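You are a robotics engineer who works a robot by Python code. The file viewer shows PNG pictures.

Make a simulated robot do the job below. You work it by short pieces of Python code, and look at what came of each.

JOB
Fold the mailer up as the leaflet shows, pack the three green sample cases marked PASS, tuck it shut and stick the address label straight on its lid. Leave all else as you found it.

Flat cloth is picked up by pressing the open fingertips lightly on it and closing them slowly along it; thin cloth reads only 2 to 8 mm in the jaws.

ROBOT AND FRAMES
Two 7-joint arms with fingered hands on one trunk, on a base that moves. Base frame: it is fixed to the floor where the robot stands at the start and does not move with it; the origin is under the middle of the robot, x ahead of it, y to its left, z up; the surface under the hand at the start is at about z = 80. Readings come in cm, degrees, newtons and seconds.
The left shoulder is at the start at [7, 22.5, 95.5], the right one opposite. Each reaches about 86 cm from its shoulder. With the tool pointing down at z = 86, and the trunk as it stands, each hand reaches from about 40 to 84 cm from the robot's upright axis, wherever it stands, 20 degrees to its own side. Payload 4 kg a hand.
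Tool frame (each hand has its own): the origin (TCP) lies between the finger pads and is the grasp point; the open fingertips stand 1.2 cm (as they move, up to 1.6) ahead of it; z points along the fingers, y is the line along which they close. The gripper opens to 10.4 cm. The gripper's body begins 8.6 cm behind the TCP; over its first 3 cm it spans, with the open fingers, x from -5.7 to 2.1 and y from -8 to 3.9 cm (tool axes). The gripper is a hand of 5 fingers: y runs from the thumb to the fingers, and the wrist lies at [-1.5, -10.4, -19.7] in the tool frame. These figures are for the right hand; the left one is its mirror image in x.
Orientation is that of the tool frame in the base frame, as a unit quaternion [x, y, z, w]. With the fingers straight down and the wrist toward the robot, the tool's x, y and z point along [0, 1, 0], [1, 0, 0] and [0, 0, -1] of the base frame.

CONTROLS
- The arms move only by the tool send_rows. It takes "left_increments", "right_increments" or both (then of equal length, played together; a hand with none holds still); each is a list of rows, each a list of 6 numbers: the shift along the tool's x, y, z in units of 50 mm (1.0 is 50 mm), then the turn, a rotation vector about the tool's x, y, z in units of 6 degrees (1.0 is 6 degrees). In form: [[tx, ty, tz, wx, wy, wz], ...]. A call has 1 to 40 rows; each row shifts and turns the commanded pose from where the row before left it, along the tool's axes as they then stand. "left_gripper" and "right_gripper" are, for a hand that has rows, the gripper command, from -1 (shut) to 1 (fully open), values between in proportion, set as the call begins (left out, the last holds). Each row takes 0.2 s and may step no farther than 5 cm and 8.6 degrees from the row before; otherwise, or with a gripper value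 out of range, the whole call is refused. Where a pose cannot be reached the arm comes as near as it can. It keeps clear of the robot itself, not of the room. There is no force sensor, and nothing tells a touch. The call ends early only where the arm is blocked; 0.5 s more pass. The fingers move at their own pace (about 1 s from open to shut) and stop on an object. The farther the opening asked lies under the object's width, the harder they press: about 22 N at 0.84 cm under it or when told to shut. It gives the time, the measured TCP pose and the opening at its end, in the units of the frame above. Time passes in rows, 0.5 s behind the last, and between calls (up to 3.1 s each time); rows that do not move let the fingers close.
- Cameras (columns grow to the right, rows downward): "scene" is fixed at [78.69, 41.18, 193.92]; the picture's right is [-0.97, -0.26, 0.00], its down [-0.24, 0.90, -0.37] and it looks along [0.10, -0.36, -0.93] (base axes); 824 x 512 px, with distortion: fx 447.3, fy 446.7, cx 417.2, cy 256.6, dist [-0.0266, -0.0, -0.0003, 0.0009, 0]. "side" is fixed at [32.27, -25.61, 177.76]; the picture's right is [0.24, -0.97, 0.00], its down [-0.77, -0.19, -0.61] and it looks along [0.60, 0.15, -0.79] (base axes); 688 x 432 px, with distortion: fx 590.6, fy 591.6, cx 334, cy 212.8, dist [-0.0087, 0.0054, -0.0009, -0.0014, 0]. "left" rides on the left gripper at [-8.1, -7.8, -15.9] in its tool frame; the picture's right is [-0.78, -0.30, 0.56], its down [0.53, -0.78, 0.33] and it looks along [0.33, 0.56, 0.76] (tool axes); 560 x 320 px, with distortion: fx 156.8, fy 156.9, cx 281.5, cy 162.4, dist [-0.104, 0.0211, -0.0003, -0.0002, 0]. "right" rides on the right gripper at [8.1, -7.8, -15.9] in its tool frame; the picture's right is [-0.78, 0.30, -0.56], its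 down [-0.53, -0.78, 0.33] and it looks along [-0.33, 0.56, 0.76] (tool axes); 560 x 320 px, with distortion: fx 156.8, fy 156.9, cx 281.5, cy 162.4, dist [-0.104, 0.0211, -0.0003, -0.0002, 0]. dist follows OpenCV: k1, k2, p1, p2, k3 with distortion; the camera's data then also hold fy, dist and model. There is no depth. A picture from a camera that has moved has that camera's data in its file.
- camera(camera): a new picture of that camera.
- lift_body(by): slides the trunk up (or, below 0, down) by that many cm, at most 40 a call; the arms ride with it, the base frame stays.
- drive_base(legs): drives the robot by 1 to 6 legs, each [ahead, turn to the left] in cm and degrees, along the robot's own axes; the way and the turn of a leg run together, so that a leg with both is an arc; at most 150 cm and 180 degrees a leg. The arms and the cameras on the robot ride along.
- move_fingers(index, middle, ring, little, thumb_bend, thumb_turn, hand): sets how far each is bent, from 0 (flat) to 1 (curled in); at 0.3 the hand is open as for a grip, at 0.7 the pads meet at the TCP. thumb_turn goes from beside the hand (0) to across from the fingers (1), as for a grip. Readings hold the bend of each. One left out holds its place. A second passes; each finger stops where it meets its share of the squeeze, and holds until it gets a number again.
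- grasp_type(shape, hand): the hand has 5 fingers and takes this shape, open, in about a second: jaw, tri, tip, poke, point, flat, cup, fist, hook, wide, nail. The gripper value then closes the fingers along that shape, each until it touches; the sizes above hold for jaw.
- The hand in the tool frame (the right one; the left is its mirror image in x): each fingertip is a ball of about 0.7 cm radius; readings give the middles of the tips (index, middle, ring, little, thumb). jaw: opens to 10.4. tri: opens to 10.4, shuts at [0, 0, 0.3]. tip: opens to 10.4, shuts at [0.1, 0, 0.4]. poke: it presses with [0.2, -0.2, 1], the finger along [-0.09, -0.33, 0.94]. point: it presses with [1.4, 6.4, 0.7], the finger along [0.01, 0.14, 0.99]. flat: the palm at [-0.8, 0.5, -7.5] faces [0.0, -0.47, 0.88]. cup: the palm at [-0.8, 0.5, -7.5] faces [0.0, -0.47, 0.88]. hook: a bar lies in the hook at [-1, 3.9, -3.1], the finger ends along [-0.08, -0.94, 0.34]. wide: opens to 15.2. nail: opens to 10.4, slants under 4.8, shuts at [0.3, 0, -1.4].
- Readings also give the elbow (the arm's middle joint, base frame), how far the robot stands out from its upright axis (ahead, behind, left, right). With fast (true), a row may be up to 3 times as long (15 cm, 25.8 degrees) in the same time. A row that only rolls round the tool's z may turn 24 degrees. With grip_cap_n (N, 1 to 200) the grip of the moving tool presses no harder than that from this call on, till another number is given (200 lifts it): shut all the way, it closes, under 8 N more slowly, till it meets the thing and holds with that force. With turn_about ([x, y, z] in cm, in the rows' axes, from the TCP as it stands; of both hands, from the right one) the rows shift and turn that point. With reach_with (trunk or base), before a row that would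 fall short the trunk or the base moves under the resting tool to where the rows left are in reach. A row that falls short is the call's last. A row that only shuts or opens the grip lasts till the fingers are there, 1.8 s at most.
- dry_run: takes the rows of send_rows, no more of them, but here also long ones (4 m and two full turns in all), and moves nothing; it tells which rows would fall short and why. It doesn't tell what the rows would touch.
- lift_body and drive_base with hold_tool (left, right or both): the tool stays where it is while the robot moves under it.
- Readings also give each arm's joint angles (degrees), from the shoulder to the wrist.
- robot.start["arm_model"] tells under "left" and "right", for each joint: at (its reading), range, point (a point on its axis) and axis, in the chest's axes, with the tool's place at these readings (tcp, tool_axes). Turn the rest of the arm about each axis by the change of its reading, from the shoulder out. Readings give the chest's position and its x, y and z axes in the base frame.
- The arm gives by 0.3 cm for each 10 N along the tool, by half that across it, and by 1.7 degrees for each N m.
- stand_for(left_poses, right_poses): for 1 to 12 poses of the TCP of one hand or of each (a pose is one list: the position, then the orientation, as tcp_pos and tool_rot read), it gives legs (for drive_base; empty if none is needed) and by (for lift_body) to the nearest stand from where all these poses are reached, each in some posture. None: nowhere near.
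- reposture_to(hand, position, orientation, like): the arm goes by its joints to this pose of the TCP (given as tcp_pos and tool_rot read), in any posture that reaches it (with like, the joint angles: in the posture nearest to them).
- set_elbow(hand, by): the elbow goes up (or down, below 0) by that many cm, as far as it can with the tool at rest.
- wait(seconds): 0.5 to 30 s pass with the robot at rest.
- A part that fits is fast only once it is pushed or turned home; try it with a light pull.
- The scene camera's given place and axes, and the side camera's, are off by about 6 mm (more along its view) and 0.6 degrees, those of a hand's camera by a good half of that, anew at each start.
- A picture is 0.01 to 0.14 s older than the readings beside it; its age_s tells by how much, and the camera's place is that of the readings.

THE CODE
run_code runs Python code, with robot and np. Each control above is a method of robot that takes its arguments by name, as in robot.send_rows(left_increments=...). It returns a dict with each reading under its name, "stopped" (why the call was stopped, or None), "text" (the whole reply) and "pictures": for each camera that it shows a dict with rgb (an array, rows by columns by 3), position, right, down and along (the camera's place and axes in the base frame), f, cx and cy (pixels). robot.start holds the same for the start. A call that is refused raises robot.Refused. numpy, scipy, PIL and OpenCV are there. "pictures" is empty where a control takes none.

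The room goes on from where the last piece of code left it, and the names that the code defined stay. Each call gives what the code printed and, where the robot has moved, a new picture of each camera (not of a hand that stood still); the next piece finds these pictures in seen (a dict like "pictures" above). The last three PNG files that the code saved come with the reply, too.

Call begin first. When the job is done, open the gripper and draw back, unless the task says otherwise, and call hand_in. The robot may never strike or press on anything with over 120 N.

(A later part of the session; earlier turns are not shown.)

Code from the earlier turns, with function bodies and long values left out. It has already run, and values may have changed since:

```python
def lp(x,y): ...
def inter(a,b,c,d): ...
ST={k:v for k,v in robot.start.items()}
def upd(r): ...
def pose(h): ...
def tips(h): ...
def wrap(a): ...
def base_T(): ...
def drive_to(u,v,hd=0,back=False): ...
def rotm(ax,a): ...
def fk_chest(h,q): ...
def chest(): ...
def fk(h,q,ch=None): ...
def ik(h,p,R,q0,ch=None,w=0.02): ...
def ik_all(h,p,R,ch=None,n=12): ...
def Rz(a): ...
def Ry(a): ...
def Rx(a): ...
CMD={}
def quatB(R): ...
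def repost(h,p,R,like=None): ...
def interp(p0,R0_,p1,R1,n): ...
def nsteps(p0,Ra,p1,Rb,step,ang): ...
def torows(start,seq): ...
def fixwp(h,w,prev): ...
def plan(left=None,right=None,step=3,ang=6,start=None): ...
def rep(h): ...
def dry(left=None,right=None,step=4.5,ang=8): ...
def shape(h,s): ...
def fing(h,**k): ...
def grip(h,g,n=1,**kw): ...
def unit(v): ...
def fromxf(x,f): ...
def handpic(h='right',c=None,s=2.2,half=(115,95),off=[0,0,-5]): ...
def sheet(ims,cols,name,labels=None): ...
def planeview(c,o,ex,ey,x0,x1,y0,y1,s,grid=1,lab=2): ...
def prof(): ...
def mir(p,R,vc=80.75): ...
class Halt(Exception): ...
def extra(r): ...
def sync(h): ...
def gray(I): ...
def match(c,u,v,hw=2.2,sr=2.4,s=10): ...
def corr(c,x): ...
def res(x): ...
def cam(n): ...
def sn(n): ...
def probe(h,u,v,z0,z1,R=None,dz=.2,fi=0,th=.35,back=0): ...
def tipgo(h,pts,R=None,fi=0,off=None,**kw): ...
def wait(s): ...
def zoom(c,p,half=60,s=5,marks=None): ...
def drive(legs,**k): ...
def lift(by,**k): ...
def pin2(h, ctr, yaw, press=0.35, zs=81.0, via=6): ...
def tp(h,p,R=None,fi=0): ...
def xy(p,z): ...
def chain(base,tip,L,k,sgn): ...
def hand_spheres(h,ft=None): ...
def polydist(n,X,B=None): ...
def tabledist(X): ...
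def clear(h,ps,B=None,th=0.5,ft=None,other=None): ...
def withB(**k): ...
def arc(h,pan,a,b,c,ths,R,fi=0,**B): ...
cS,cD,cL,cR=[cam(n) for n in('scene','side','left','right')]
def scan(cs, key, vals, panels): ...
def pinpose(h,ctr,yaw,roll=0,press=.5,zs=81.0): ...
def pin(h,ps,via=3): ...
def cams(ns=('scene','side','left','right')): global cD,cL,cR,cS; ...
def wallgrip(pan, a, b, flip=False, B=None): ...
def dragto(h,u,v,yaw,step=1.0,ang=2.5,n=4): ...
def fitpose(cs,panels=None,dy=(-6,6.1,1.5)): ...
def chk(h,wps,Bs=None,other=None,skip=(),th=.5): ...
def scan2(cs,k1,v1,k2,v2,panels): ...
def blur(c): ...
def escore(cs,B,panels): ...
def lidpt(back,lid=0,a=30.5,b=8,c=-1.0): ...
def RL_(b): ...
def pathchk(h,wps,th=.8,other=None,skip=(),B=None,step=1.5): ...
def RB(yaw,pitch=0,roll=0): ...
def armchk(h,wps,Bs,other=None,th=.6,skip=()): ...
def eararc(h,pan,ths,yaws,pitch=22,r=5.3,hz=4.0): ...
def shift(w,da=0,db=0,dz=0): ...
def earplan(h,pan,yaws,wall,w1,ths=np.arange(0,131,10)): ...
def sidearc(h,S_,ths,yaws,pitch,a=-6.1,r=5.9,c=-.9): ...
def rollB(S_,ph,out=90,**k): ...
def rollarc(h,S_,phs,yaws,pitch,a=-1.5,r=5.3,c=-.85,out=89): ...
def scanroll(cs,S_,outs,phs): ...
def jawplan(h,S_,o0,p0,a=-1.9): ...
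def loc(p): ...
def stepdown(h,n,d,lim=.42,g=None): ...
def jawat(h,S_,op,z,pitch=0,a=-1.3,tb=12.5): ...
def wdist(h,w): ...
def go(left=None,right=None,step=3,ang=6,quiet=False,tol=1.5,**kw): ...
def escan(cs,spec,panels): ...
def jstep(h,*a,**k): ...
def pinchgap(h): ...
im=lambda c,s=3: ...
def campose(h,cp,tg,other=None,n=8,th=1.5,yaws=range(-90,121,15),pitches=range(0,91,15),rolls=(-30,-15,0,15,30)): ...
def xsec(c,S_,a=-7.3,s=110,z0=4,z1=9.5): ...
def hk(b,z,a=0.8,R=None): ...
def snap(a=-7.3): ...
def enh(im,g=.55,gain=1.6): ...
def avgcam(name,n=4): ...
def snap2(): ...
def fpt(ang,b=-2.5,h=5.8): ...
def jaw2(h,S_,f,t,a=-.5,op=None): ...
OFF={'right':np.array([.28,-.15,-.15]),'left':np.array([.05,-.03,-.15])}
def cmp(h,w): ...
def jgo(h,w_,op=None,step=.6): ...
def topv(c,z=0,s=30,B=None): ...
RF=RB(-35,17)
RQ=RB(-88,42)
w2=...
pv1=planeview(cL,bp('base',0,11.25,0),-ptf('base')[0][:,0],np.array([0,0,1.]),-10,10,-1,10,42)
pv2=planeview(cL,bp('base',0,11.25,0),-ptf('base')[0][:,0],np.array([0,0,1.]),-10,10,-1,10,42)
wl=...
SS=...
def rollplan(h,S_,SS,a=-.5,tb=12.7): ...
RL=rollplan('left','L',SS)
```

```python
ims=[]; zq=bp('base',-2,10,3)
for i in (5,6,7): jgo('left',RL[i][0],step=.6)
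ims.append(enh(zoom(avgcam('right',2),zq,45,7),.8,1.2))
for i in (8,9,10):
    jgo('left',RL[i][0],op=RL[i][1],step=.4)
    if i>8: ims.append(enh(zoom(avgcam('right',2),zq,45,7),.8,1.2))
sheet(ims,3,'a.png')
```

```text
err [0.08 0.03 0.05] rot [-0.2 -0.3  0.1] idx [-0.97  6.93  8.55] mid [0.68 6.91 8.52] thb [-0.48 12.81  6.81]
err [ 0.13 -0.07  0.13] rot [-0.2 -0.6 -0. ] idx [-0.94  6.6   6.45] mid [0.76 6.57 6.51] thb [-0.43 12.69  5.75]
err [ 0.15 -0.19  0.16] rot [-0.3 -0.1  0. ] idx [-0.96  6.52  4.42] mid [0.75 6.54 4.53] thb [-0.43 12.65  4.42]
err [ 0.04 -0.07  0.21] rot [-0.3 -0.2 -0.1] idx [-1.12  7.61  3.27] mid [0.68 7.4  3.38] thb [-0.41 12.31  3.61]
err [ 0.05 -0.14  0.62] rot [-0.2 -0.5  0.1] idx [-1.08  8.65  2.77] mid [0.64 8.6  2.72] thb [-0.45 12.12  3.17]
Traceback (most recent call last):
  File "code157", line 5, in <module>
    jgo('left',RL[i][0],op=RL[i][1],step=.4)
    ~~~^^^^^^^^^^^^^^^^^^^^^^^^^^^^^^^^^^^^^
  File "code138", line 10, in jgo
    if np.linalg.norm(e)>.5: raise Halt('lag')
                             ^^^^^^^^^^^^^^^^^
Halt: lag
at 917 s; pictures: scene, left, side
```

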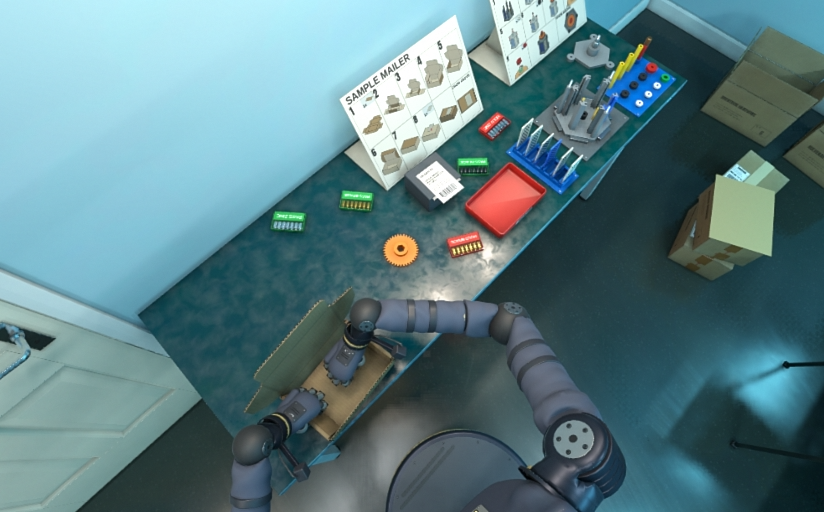

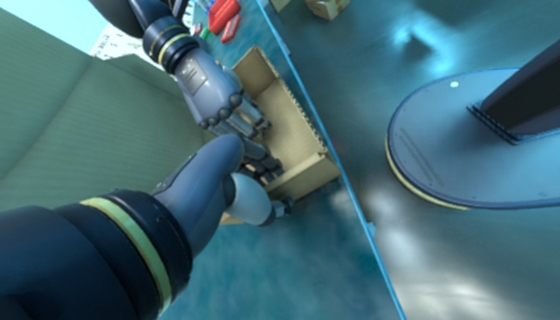

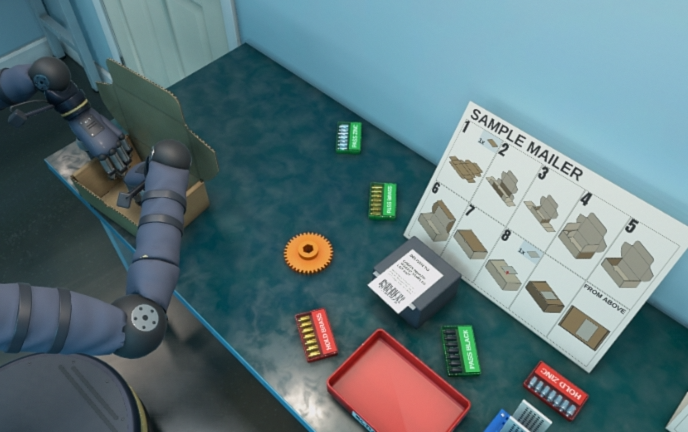

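```python
ims.append(enh(zoom(avgcam('right',2),zq,45,7),.8,1.2))
go(left=[shift(CMD['left'],0,0.15,.55)],step=.3); print([loc(x).round(2).tolist() for x in tips('left')[[0,1,4]]])
ims.append(enh(zoom(avgcam('right',2),zq,45,7),.8,1.2))
ims.append(enh(zoom(avgcam('left',2),bp('base',-5,11,6),35,9),.8,1.2))
sheet(ims,2,'a.png')
```

```text
left at [67.75 89.69 83.58] err [ 0.06 -0.28  0.11] rot [ 0.1  -0.42  0.08] open 2.65
[[-1.07, 8.39, 2.69], [0.63, 8.34, 2.6], [-0.4, 12.29, 3.17]]
at 919 s; pictures: scene, side, a.png
```

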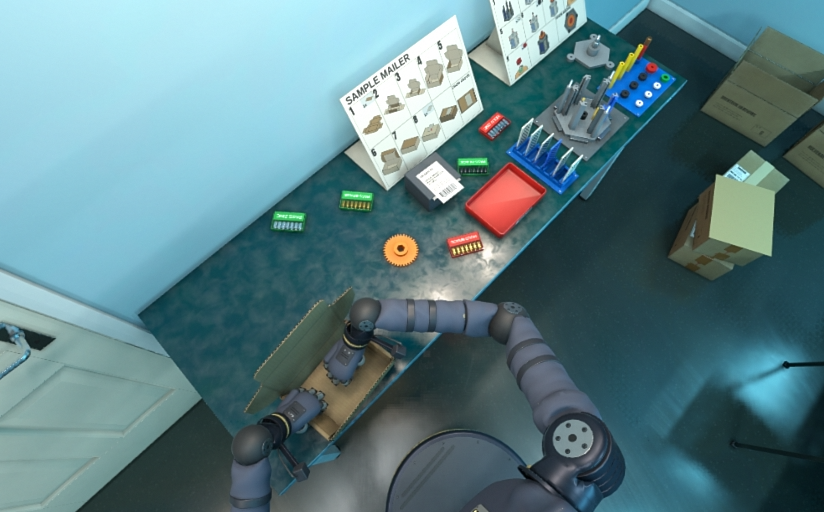

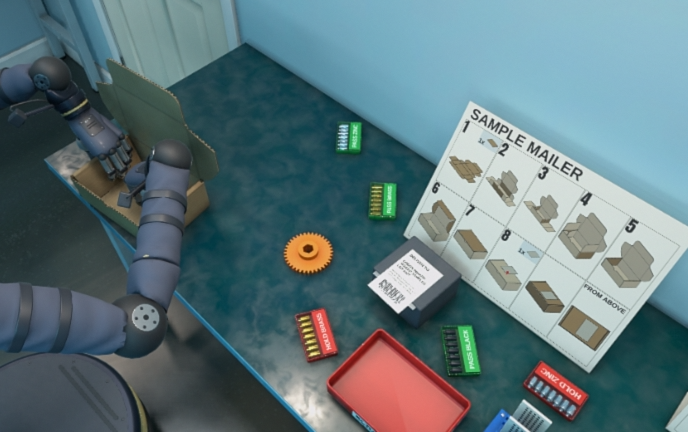

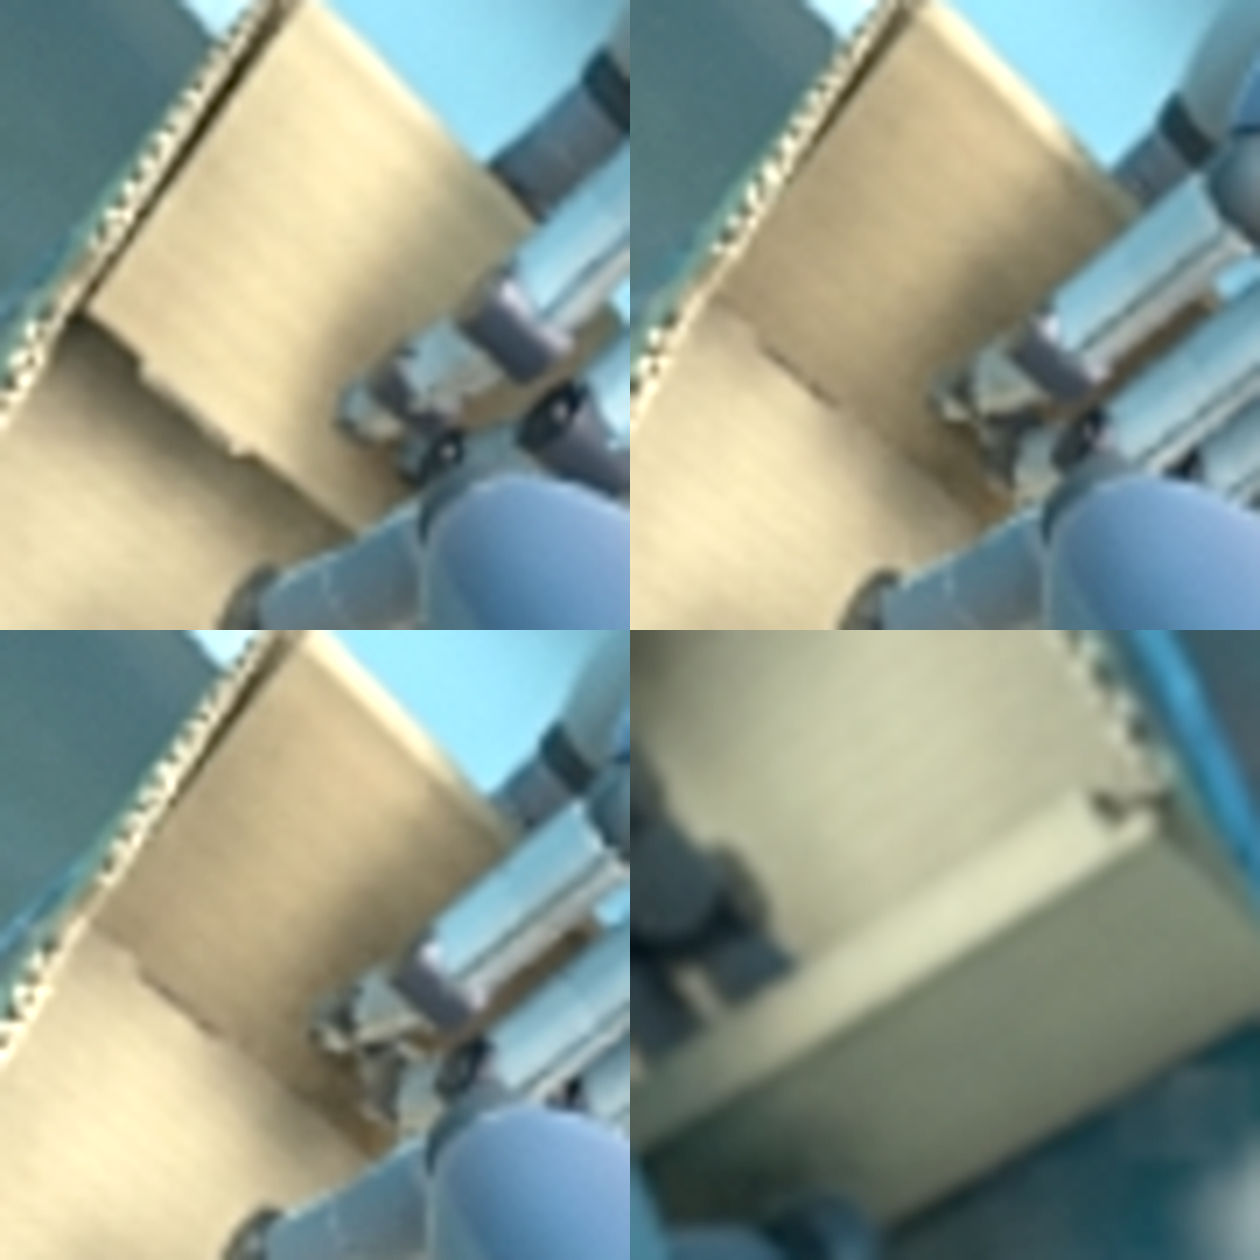

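```python
ims=[]
for op,db in ((1.9,.35),(1.1,.35)):
    go(left=[shift(CMD['left'],0,db,0.03)],step=.15,left_gripper=op/5.2-1); grip('left',op/5.2-1,1)
    print(pinchgap('left'),[loc(x).round(2).tolist() for x in tips('left')[[0,1,4]]])
    ims.append(enh(zoom(avgcam('right',2),zq,45,7),.8,1.2))
grip('left',-1,4); rep('left')
print(pinchgap('left'),[loc(x).round(2).tolist() for x in tips('left')[[0,1,4]]])
ims.append(enh(zoom(avgcam('right',2),zq,45,7),.8,1.2))
sheet(ims,3,'a.png')
```

```text
left at [67.82 90.11 83.64] err [ 0.17 -0.21  0.14] rot [-0.33 -0.55 -0.15] open 2.28
3.51 [[-1.0, 9.0, 2.73], [0.76, 8.93, 2.67], [-0.37, 12.44, 3.27]]
left at [67.8  90.38 83.57] err [ 0.2  -0.29  0.04] rot [-0.33 -0.55 -0.15] open 1.98
2.74 [[-0.94, 9.52, 2.63], [0.82, 9.61, 2.81], [-0.32, 12.27, 3.21]]
left at [67.63 90.67 83.58] err [0.03 0.01 0.05] rot [-0.15 -0.37 -0.03] open 1.01
1.9 [[-1.22, 10.35, 2.77], [0.68, 10.32, 2.83], [-0.56, 12.21, 3.14]]
at 924 s; pictures: scene, left, side, a.png
```

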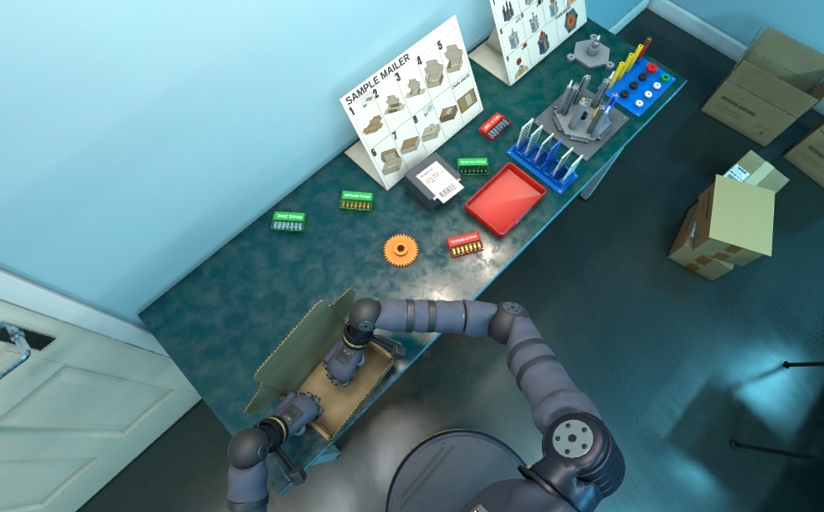

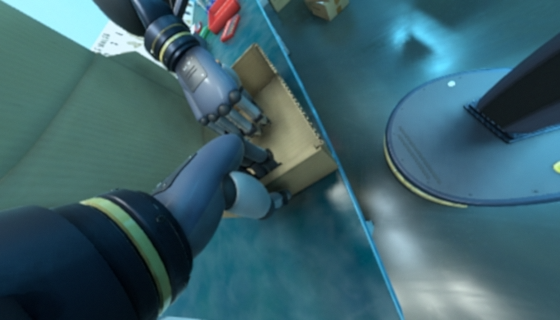

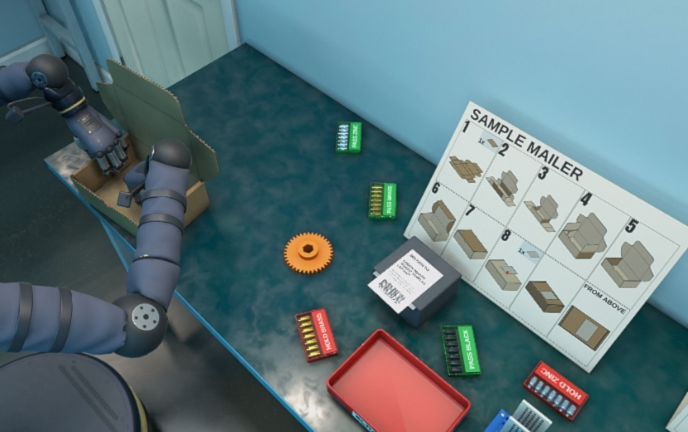

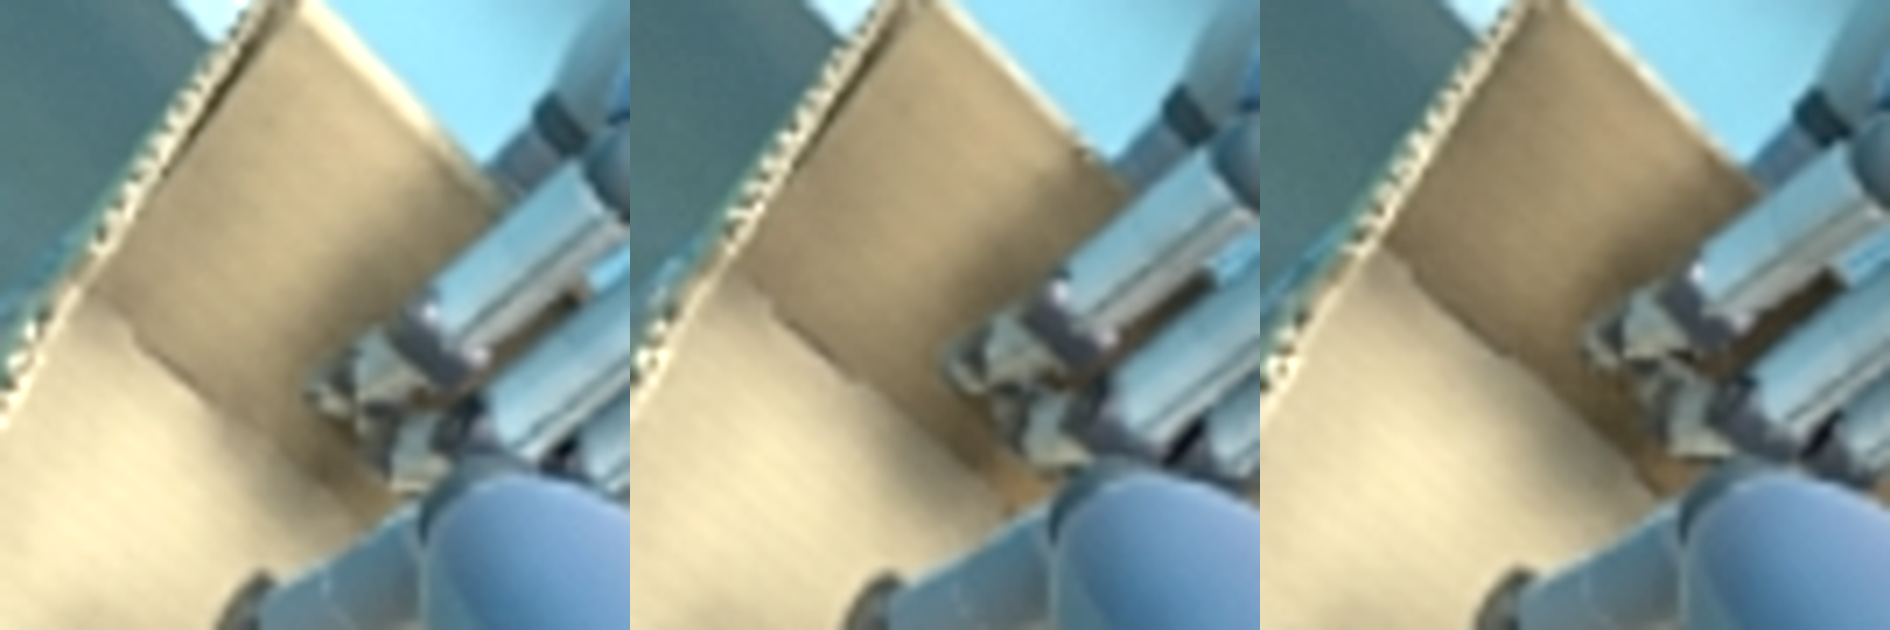

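```python
ims=[]
for op in (1.4,2.4,4.2):
    grip('left',op/5.2-1,3)
    print(op,pinchgap('left'),[loc(x).round(2).tolist() for x in tips('left')[[0,1,4]]])
    ims.append(enh(zoom(avgcam('right',2),zq,45,7),.8,1.2))
sheet(ims,3,'a.png')
```

```text
1.4 2.23 [[-1.14, 10.14, 2.82], [0.65, 10.26, 2.88], [-0.51, 12.4, 3.24]]
2.4 3.92 [[-0.99, 9.52, 2.82], [0.65, 9.55, 2.79], [-0.43, 13.43, 3.26]]
4.2 5.72 [[-0.98, 8.66, 2.66], [0.61, 8.67, 2.67], [-0.45, 14.35, 3.34]]
at 929 s; pictures: scene, left, side, a.png
```

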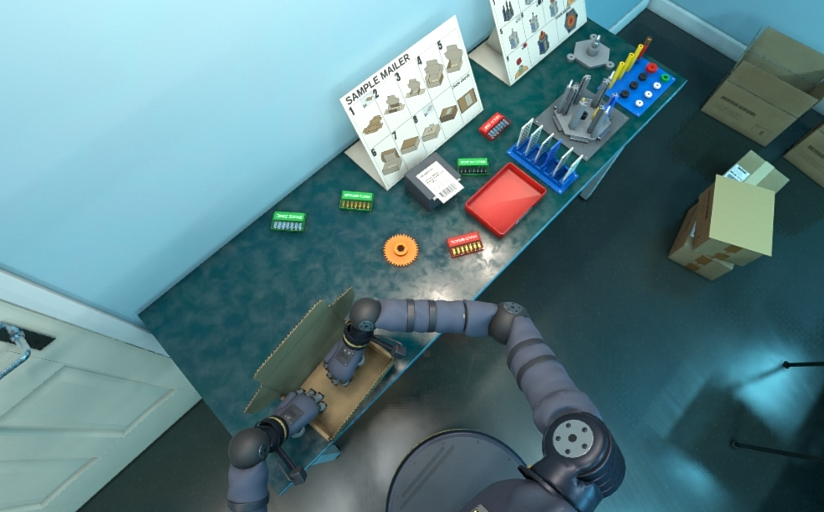

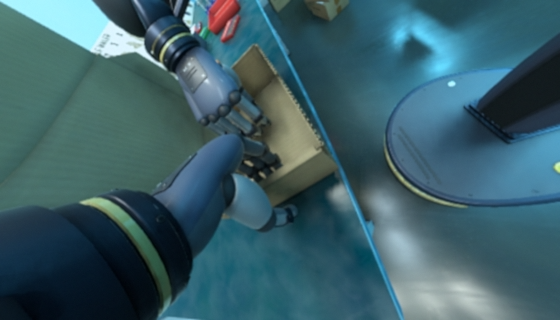

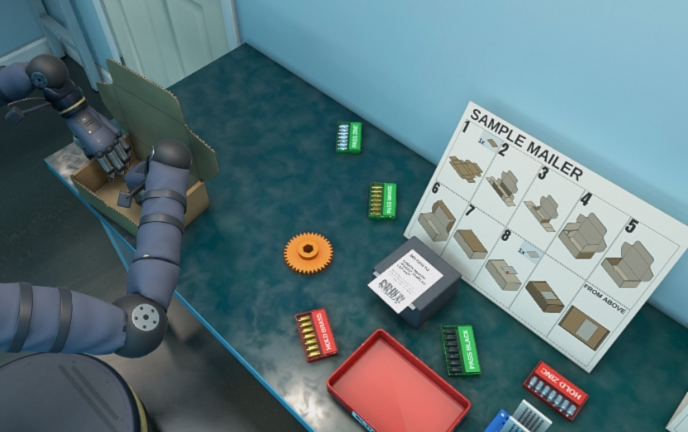

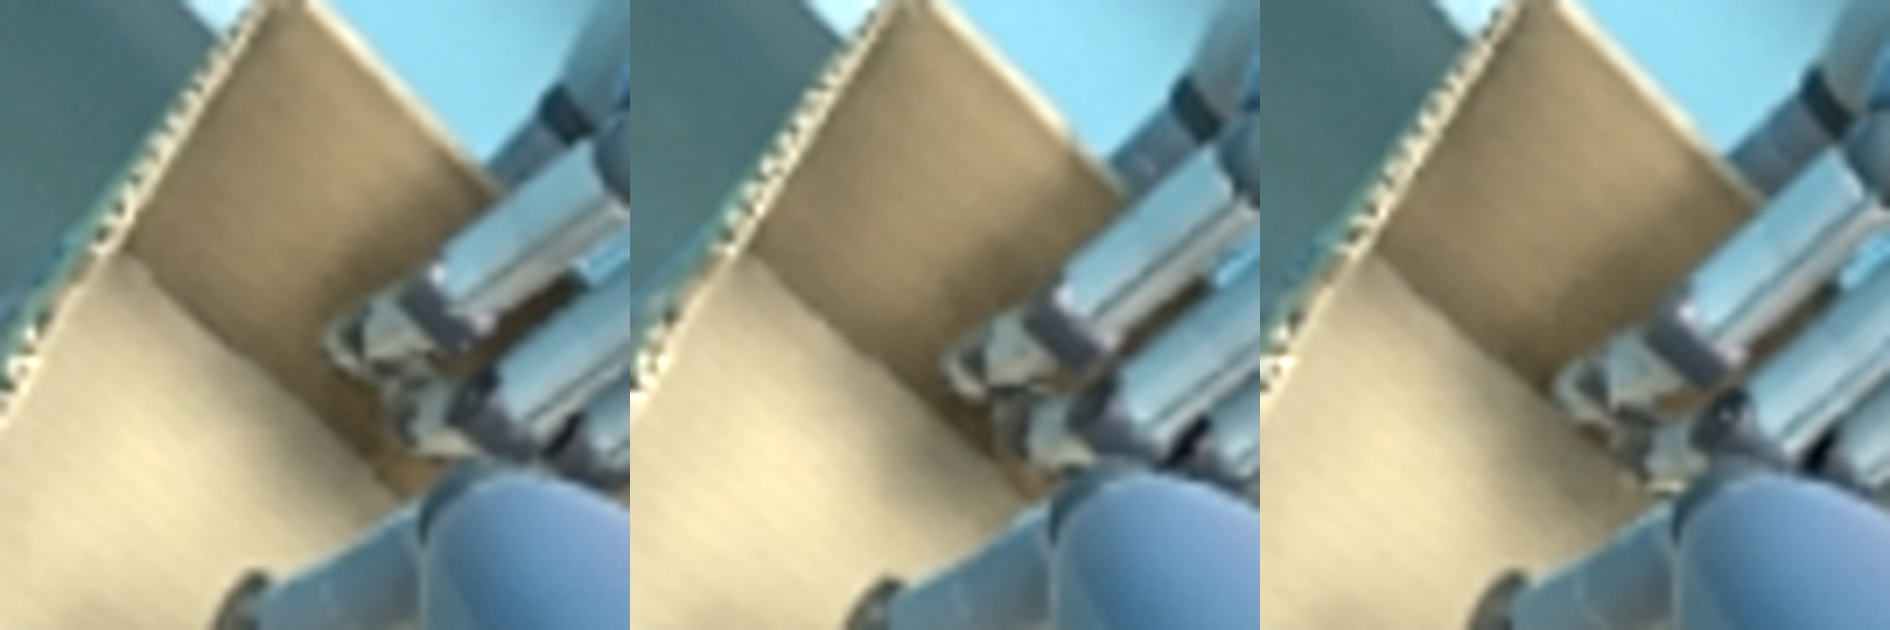

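```python
BX.update(outL=90,rimL=90,inL=90,feL=90,beL=90)
R=RB(90,0)
go(right=[shift(CMD['right'],0,0,1.5)],step=.5,quiet=True)
go(right=[(bp('base',-.5,-3.5,10),R)],quiet=True)
grip('right',4.0/5.2-1,3)
RW=RB(90,-6)
wr=[(bp('base',-.5,-11.3,10),RW),(bp('base',-.5,-11.3,3.0),RW)]
pathchk('right',wr,th=1.0,other=pose('left'))
go(right=[cmp('right',x) for x in wr],step=2)
for g in (1.3/5.2-1,-1):
    upd(robot.send_rows(left_increments=[[0]*6]*3,right_increments=[[0]*6]*3,left_gripper=g,right_gripper=g))
print(pinchgap('left'),pinchgap('right'),loc(pose('left')[0]),loc(pose('right')[0]))
def drag2(u,v,yaw,step=1.0,n=4):
    c0=np.array([BX['u'],BX['v'],0]); c1=np.array([u,v,0]); W={}
    for h in ('left','right'):
        p,R=CMD[h]; W[h]=[]
        for t in np.linspace(0,1,n+1)[1:]:
            dR=Rz((yaw-BX['yaw'])*t); W[h].append((c0+(c1-c0)*t+dR@(p-c0),dR@R))
    go(left=W['left'],right=W['right'],step=step,ang=2.5); BX.update(u=u,v=v,yaw=yaw)
```

```text
right 11 {}
right at [70.35 68.12 83.14] err [-0.41  0.21 -0.01] rot [ 0.23  0.15 -0.13] open 3.93
1.84 1.98 [-0.44 11.38  3.32] [ -0.5  -11.31   2.92]
at 938 s; pictures: scene, right, left, side
```

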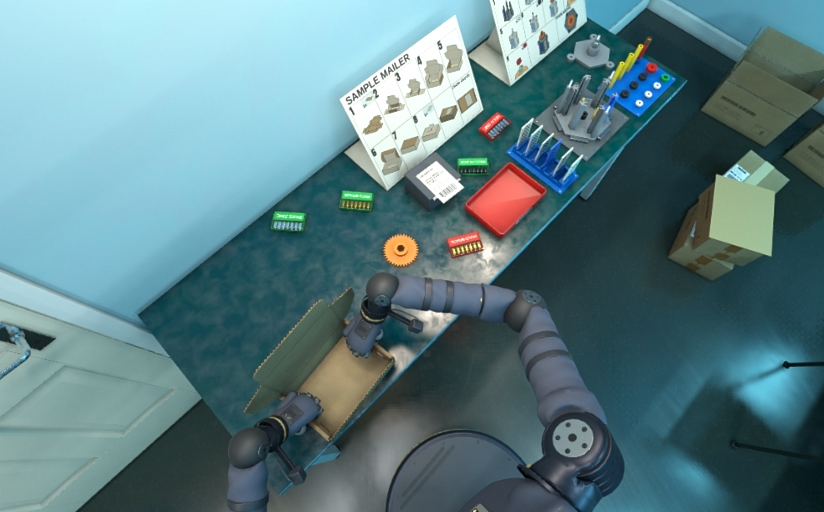

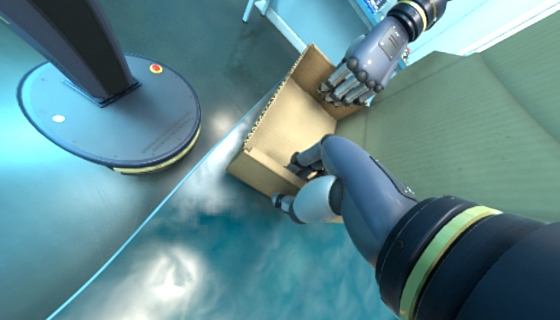

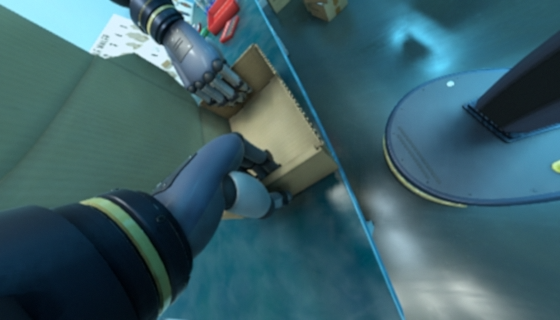

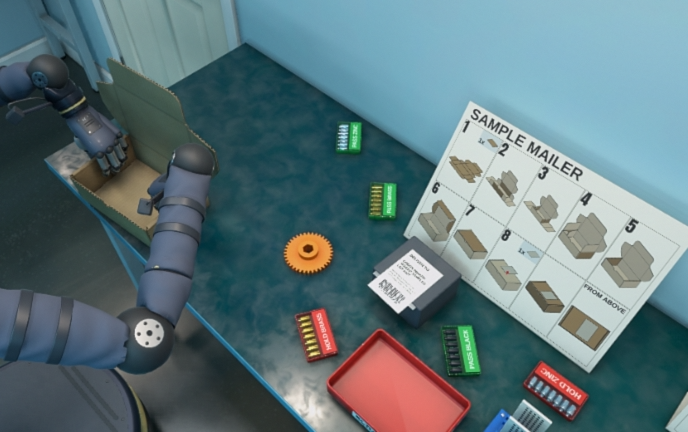

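```python
drag2(73.5,78.0,0)
for op in (1.4,2.4,4.2):
    g=op/5.2-1; upd(robot.send_rows(left_increments=[[0]*6]*2,right_increments=[[0]*6]*2,left_gripper=g,right_gripper=g))
go(left=[shift(CMD['left'],0,0,3)],right=[shift(CMD['right'],0,0,3)],step=1,quiet=True)
go(left=[shift(CMD['left'],-1,0,6),shift(CMD['left'],-6,10,10)],right=[shift(CMD['right'],-1,0,6),shift(CMD['right'],-6,-10,10)])
CS=cams()
edgefit([cS,cD],['u','v','yaw'],['base','outL','outR','rimL','rimR','inL','inR','front'],rng=(3,2,1.5,1.5,1.5,1.5))
sheet([view(cS,size=800),view(cD,size=800),view(cR,ctr=bp('base',0,0,5),half=80,size=800,over=False),view(cL,ctr=bp('base',0,0,5),half=80,size=800,over=False)],2,'a.png')
print({k:v for k,v in ST.items() if 'stand' in k or 'out' in k})
```

```text
left at [73.12 89.28 83.64] err [ 0.12 -0.2   0.11] rot [-0.19  0.03 -0.3 ] open 0.56
right at [73.03 66.62 83.13] err [-0.23  0.11 -0.02] rot [0.41 0.07 0.53] open 0.63
left at [67.17 99.5  96.82] err [0.17 0.01 0.29] rot [-0.13 -0.21  0.05] open 4.17
right at [66.98 56.65 96.11] err [-0.28  0.13 -0.04] rot [0.3  0.03 0.28] open 4.1
{'u': 73.43, 'v': 77.94, 'yaw': 0.63} n [322, 146] med 0.49
{'stands out': [55.1, 27.0, 50.3, 57.2], "right joints allow a turn about the tool's z of": [190.0, -140.0], 'right hand out of reach, approached as far as the arm can': 'row 6 (row 6: joint 1, 2 at its end (1 is at the shoulder); short by 2.2 cm and 6.0 degrees)', "left joints allow a turn about the tool's z of": [140.0, -190.0]}
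at 946 s; pictures: scene, right, left, side, a.png
```

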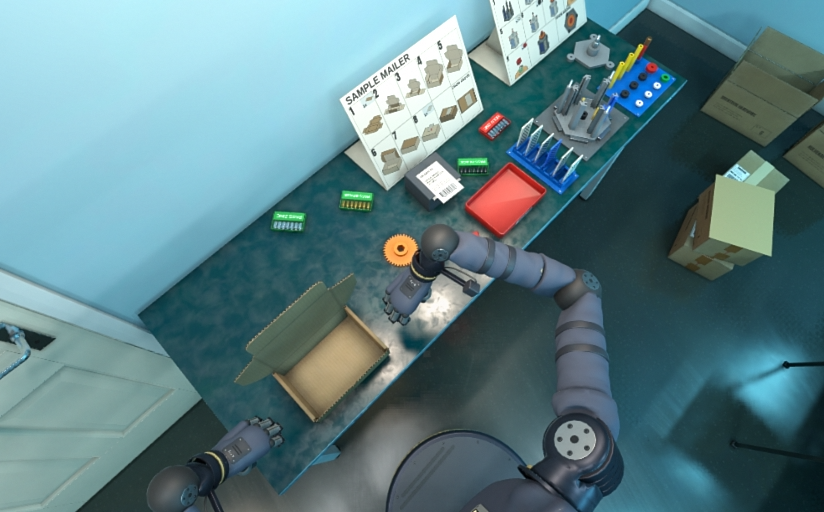

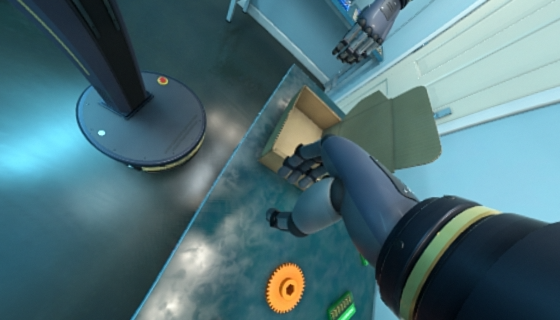

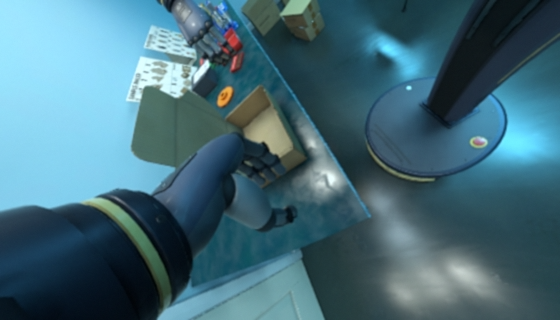

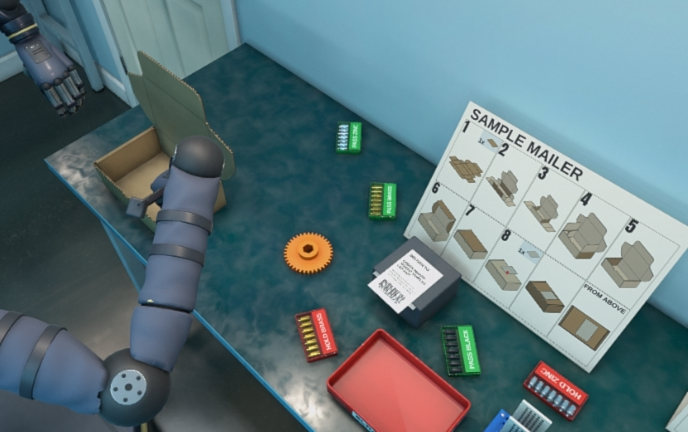

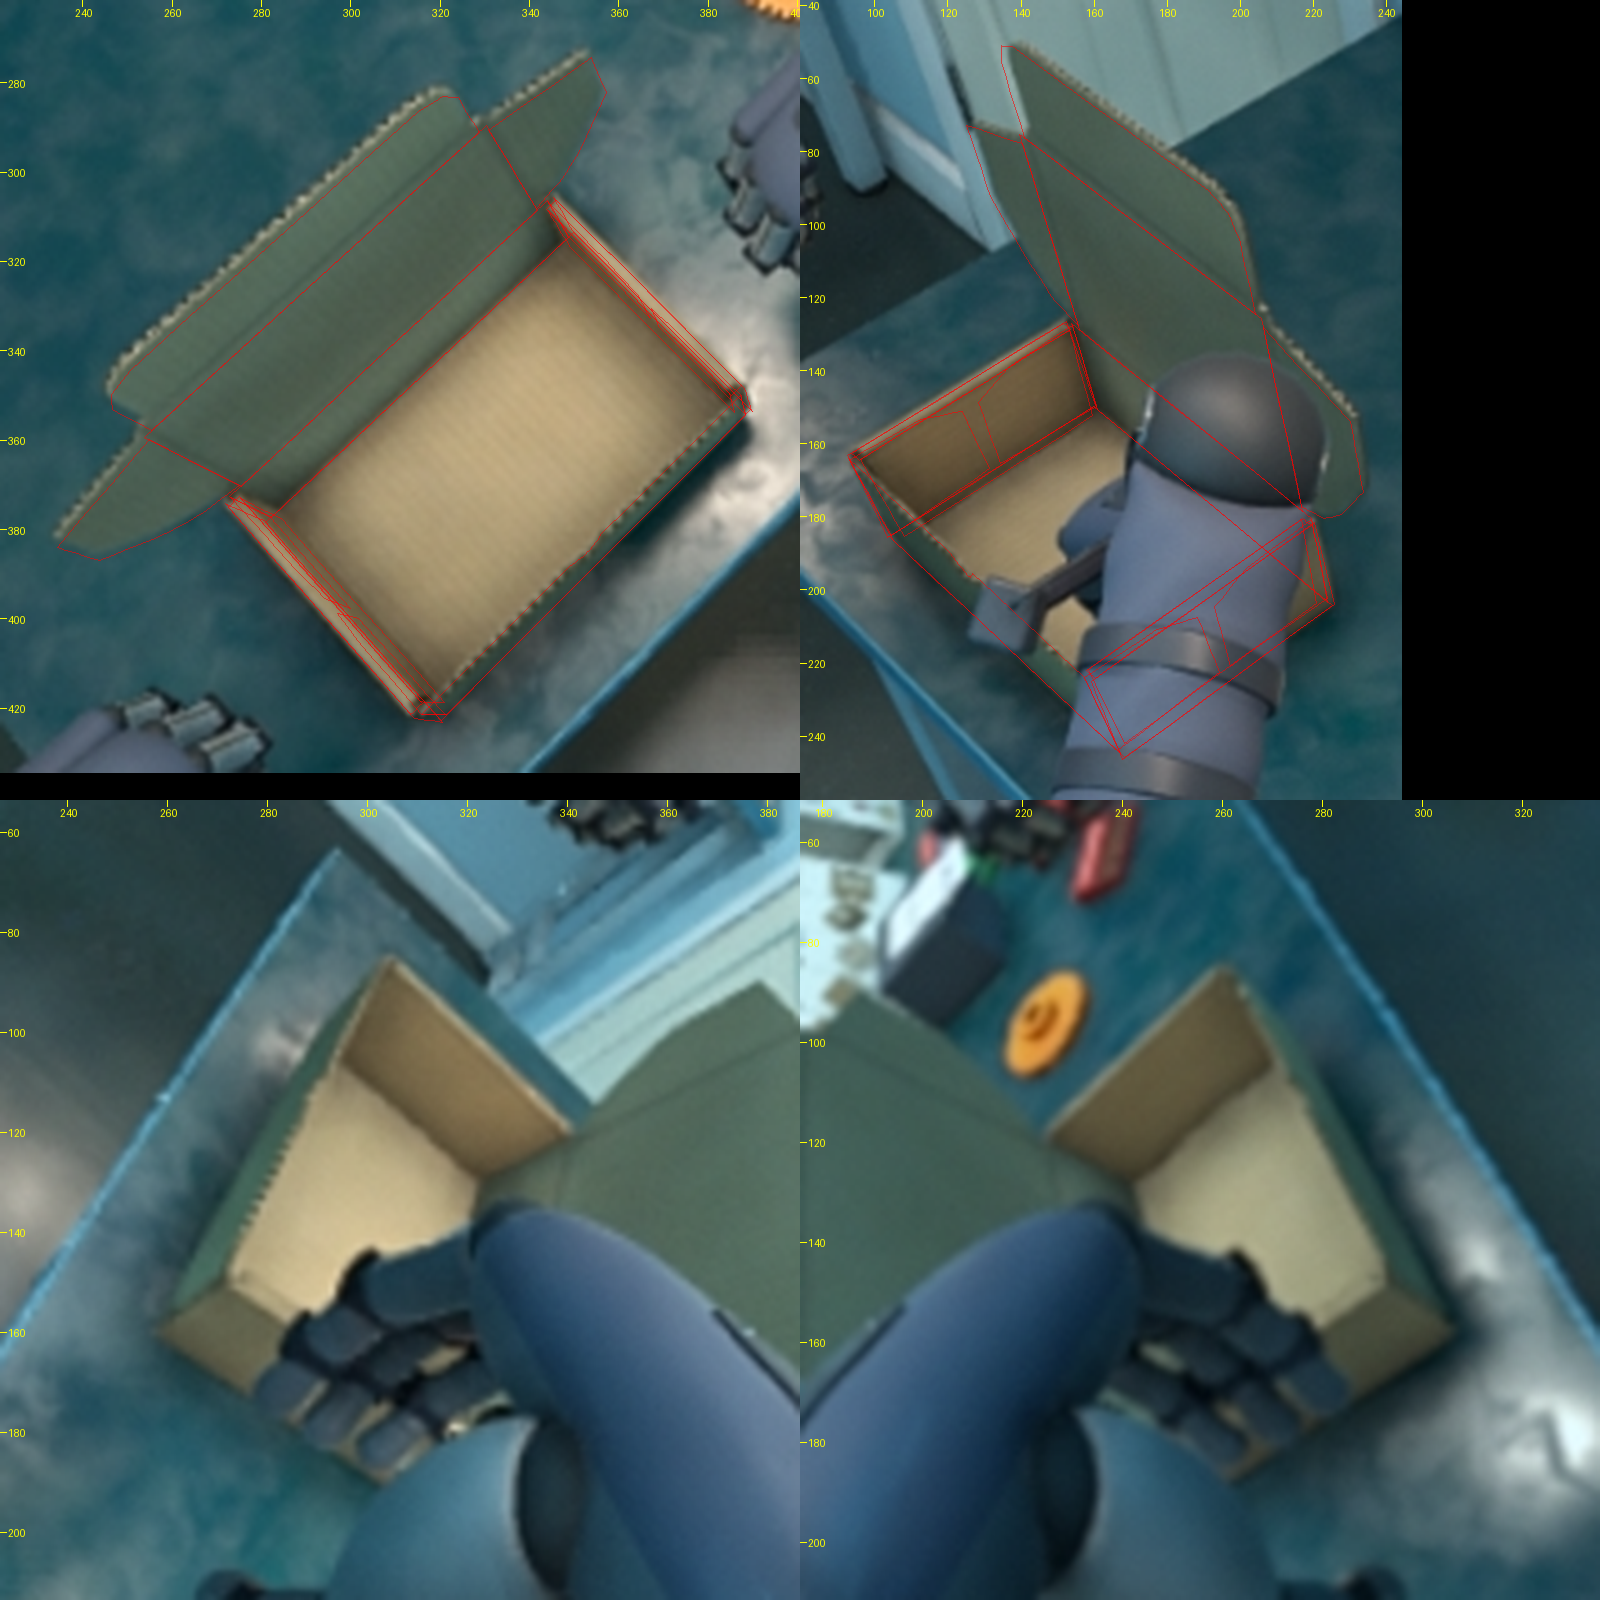

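```python
aS=avgcam('scene',4); aD=avgcam('side',4)
ims=[]
for (u,v) in ((113,61),(104.5,42.5),(88.7,10)):
    for c in (aS,aD):
        ims.append(planeview(c,np.array([u,v,82.3]),np.array([0,-1.,0]),np.array([1.,0,0]),-8,8,-8,8,38))
sheet(ims,2,'a.png')
```

```text
at 946 s; pictures: a.png
```

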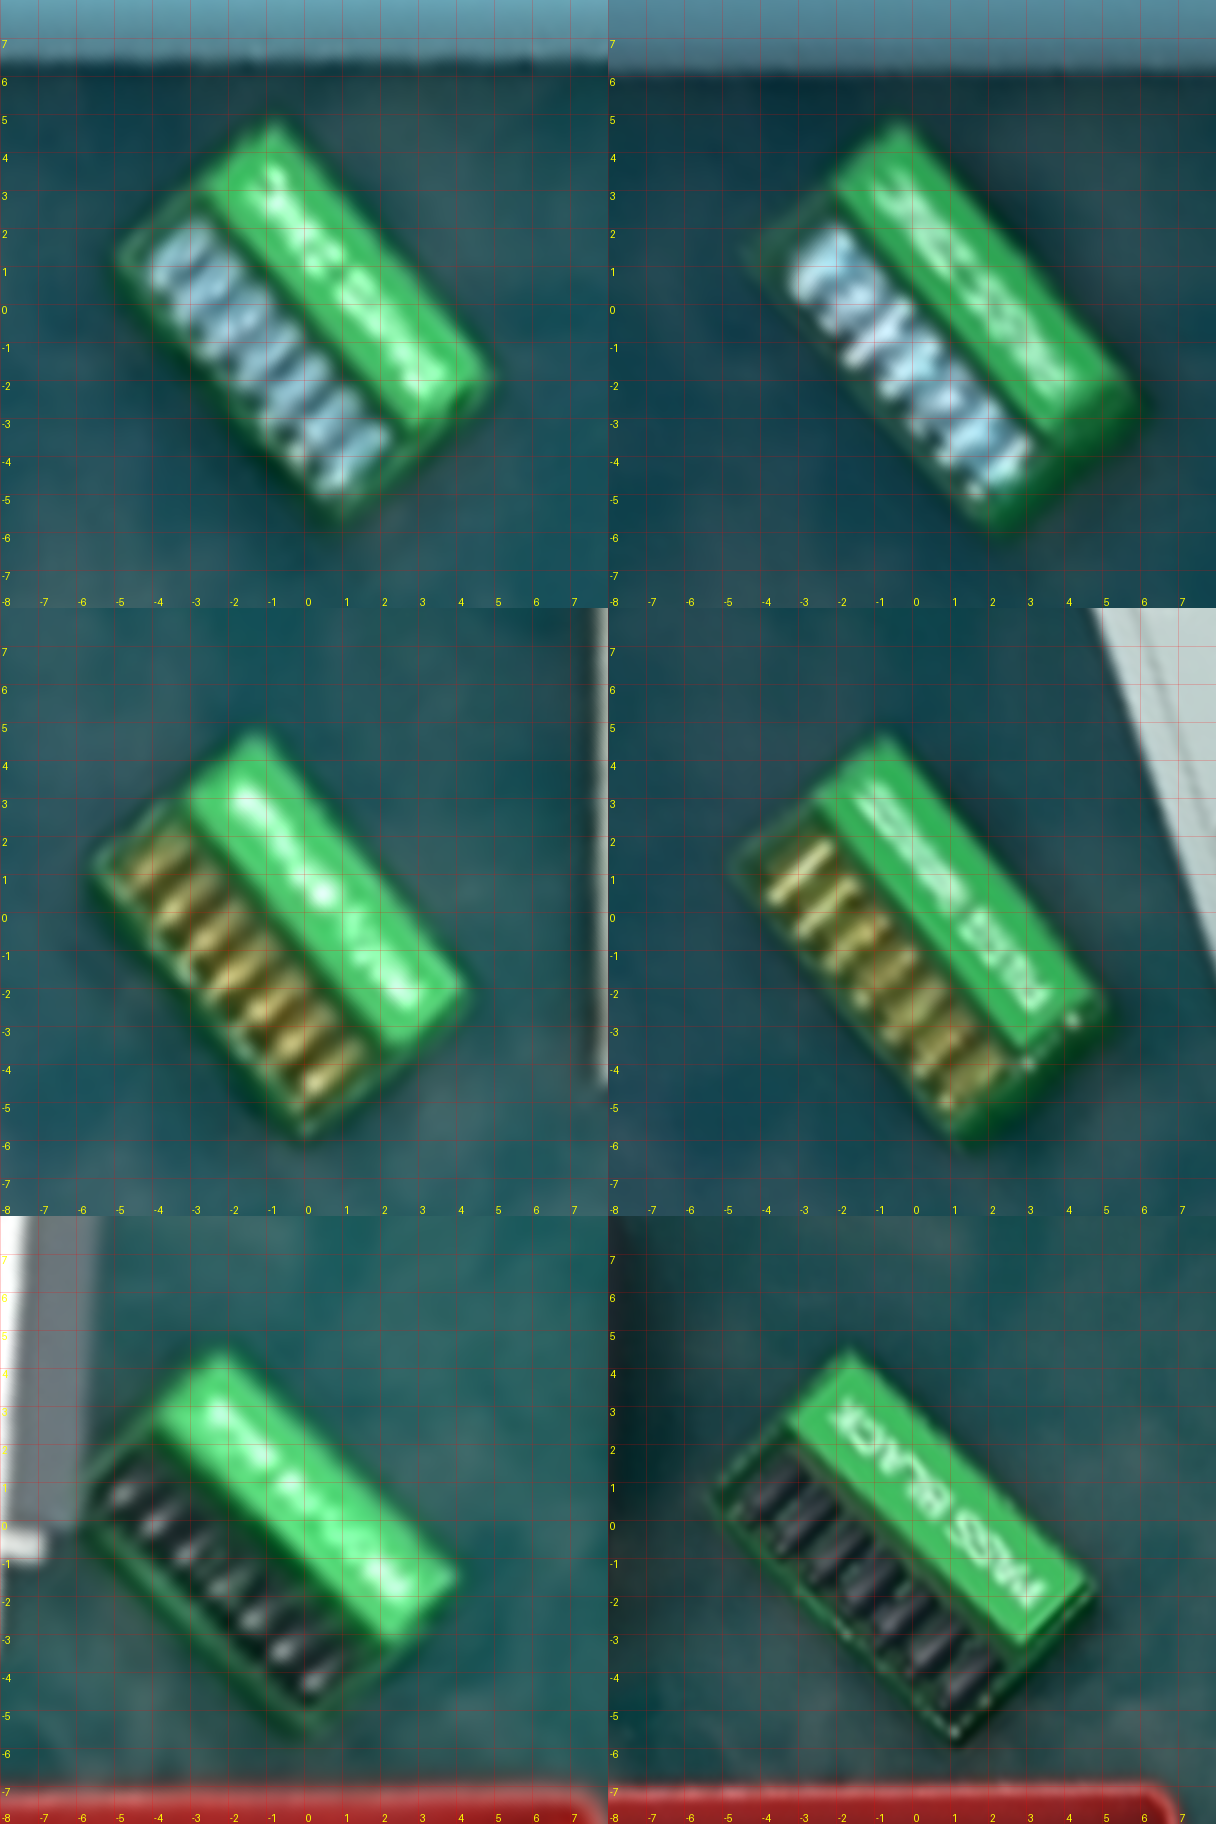

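```python
from PIL import ImageDraw
CASE={'zinc':[113.2,61.2,50],'brass':[104.4,43.1,51],'black':[88.6,10.6,44]}
def caserect(c,L=8.9,W=5.3):
    u,v,ang=c; e=np.array([np.sin(np.radians(ang)),np.cos(np.radians(ang))]); n=np.array([e[1],-e[0]])
    return [np.array([u,v])+s*e*L/2+t*n*W/2 for s,t in((1,1),(1,-1),(-1,-1),(-1,1))]
def caseview(c,k,z=81.62,s=38):
    u,v=np.round(CASE[k][:2]); im=planeview(c,np.array([u,v,z]),np.array([0,-1.,0]),np.array([1.,0,0]),-8,8,-8,8,s); d=ImageDraw.Draw(im)
    P=[((8-(p[1]-v))*s,(8-(p[0]-u))*s) for p in caserect(CASE[k])]; d.line(P+P[:1],fill=(255,255,0),width=1); return im
sheet([caseview(c,k) for k in CASE for c in (aS,aD)],2,'a.png')
```

```text
at 946 s; pictures: a.png
```

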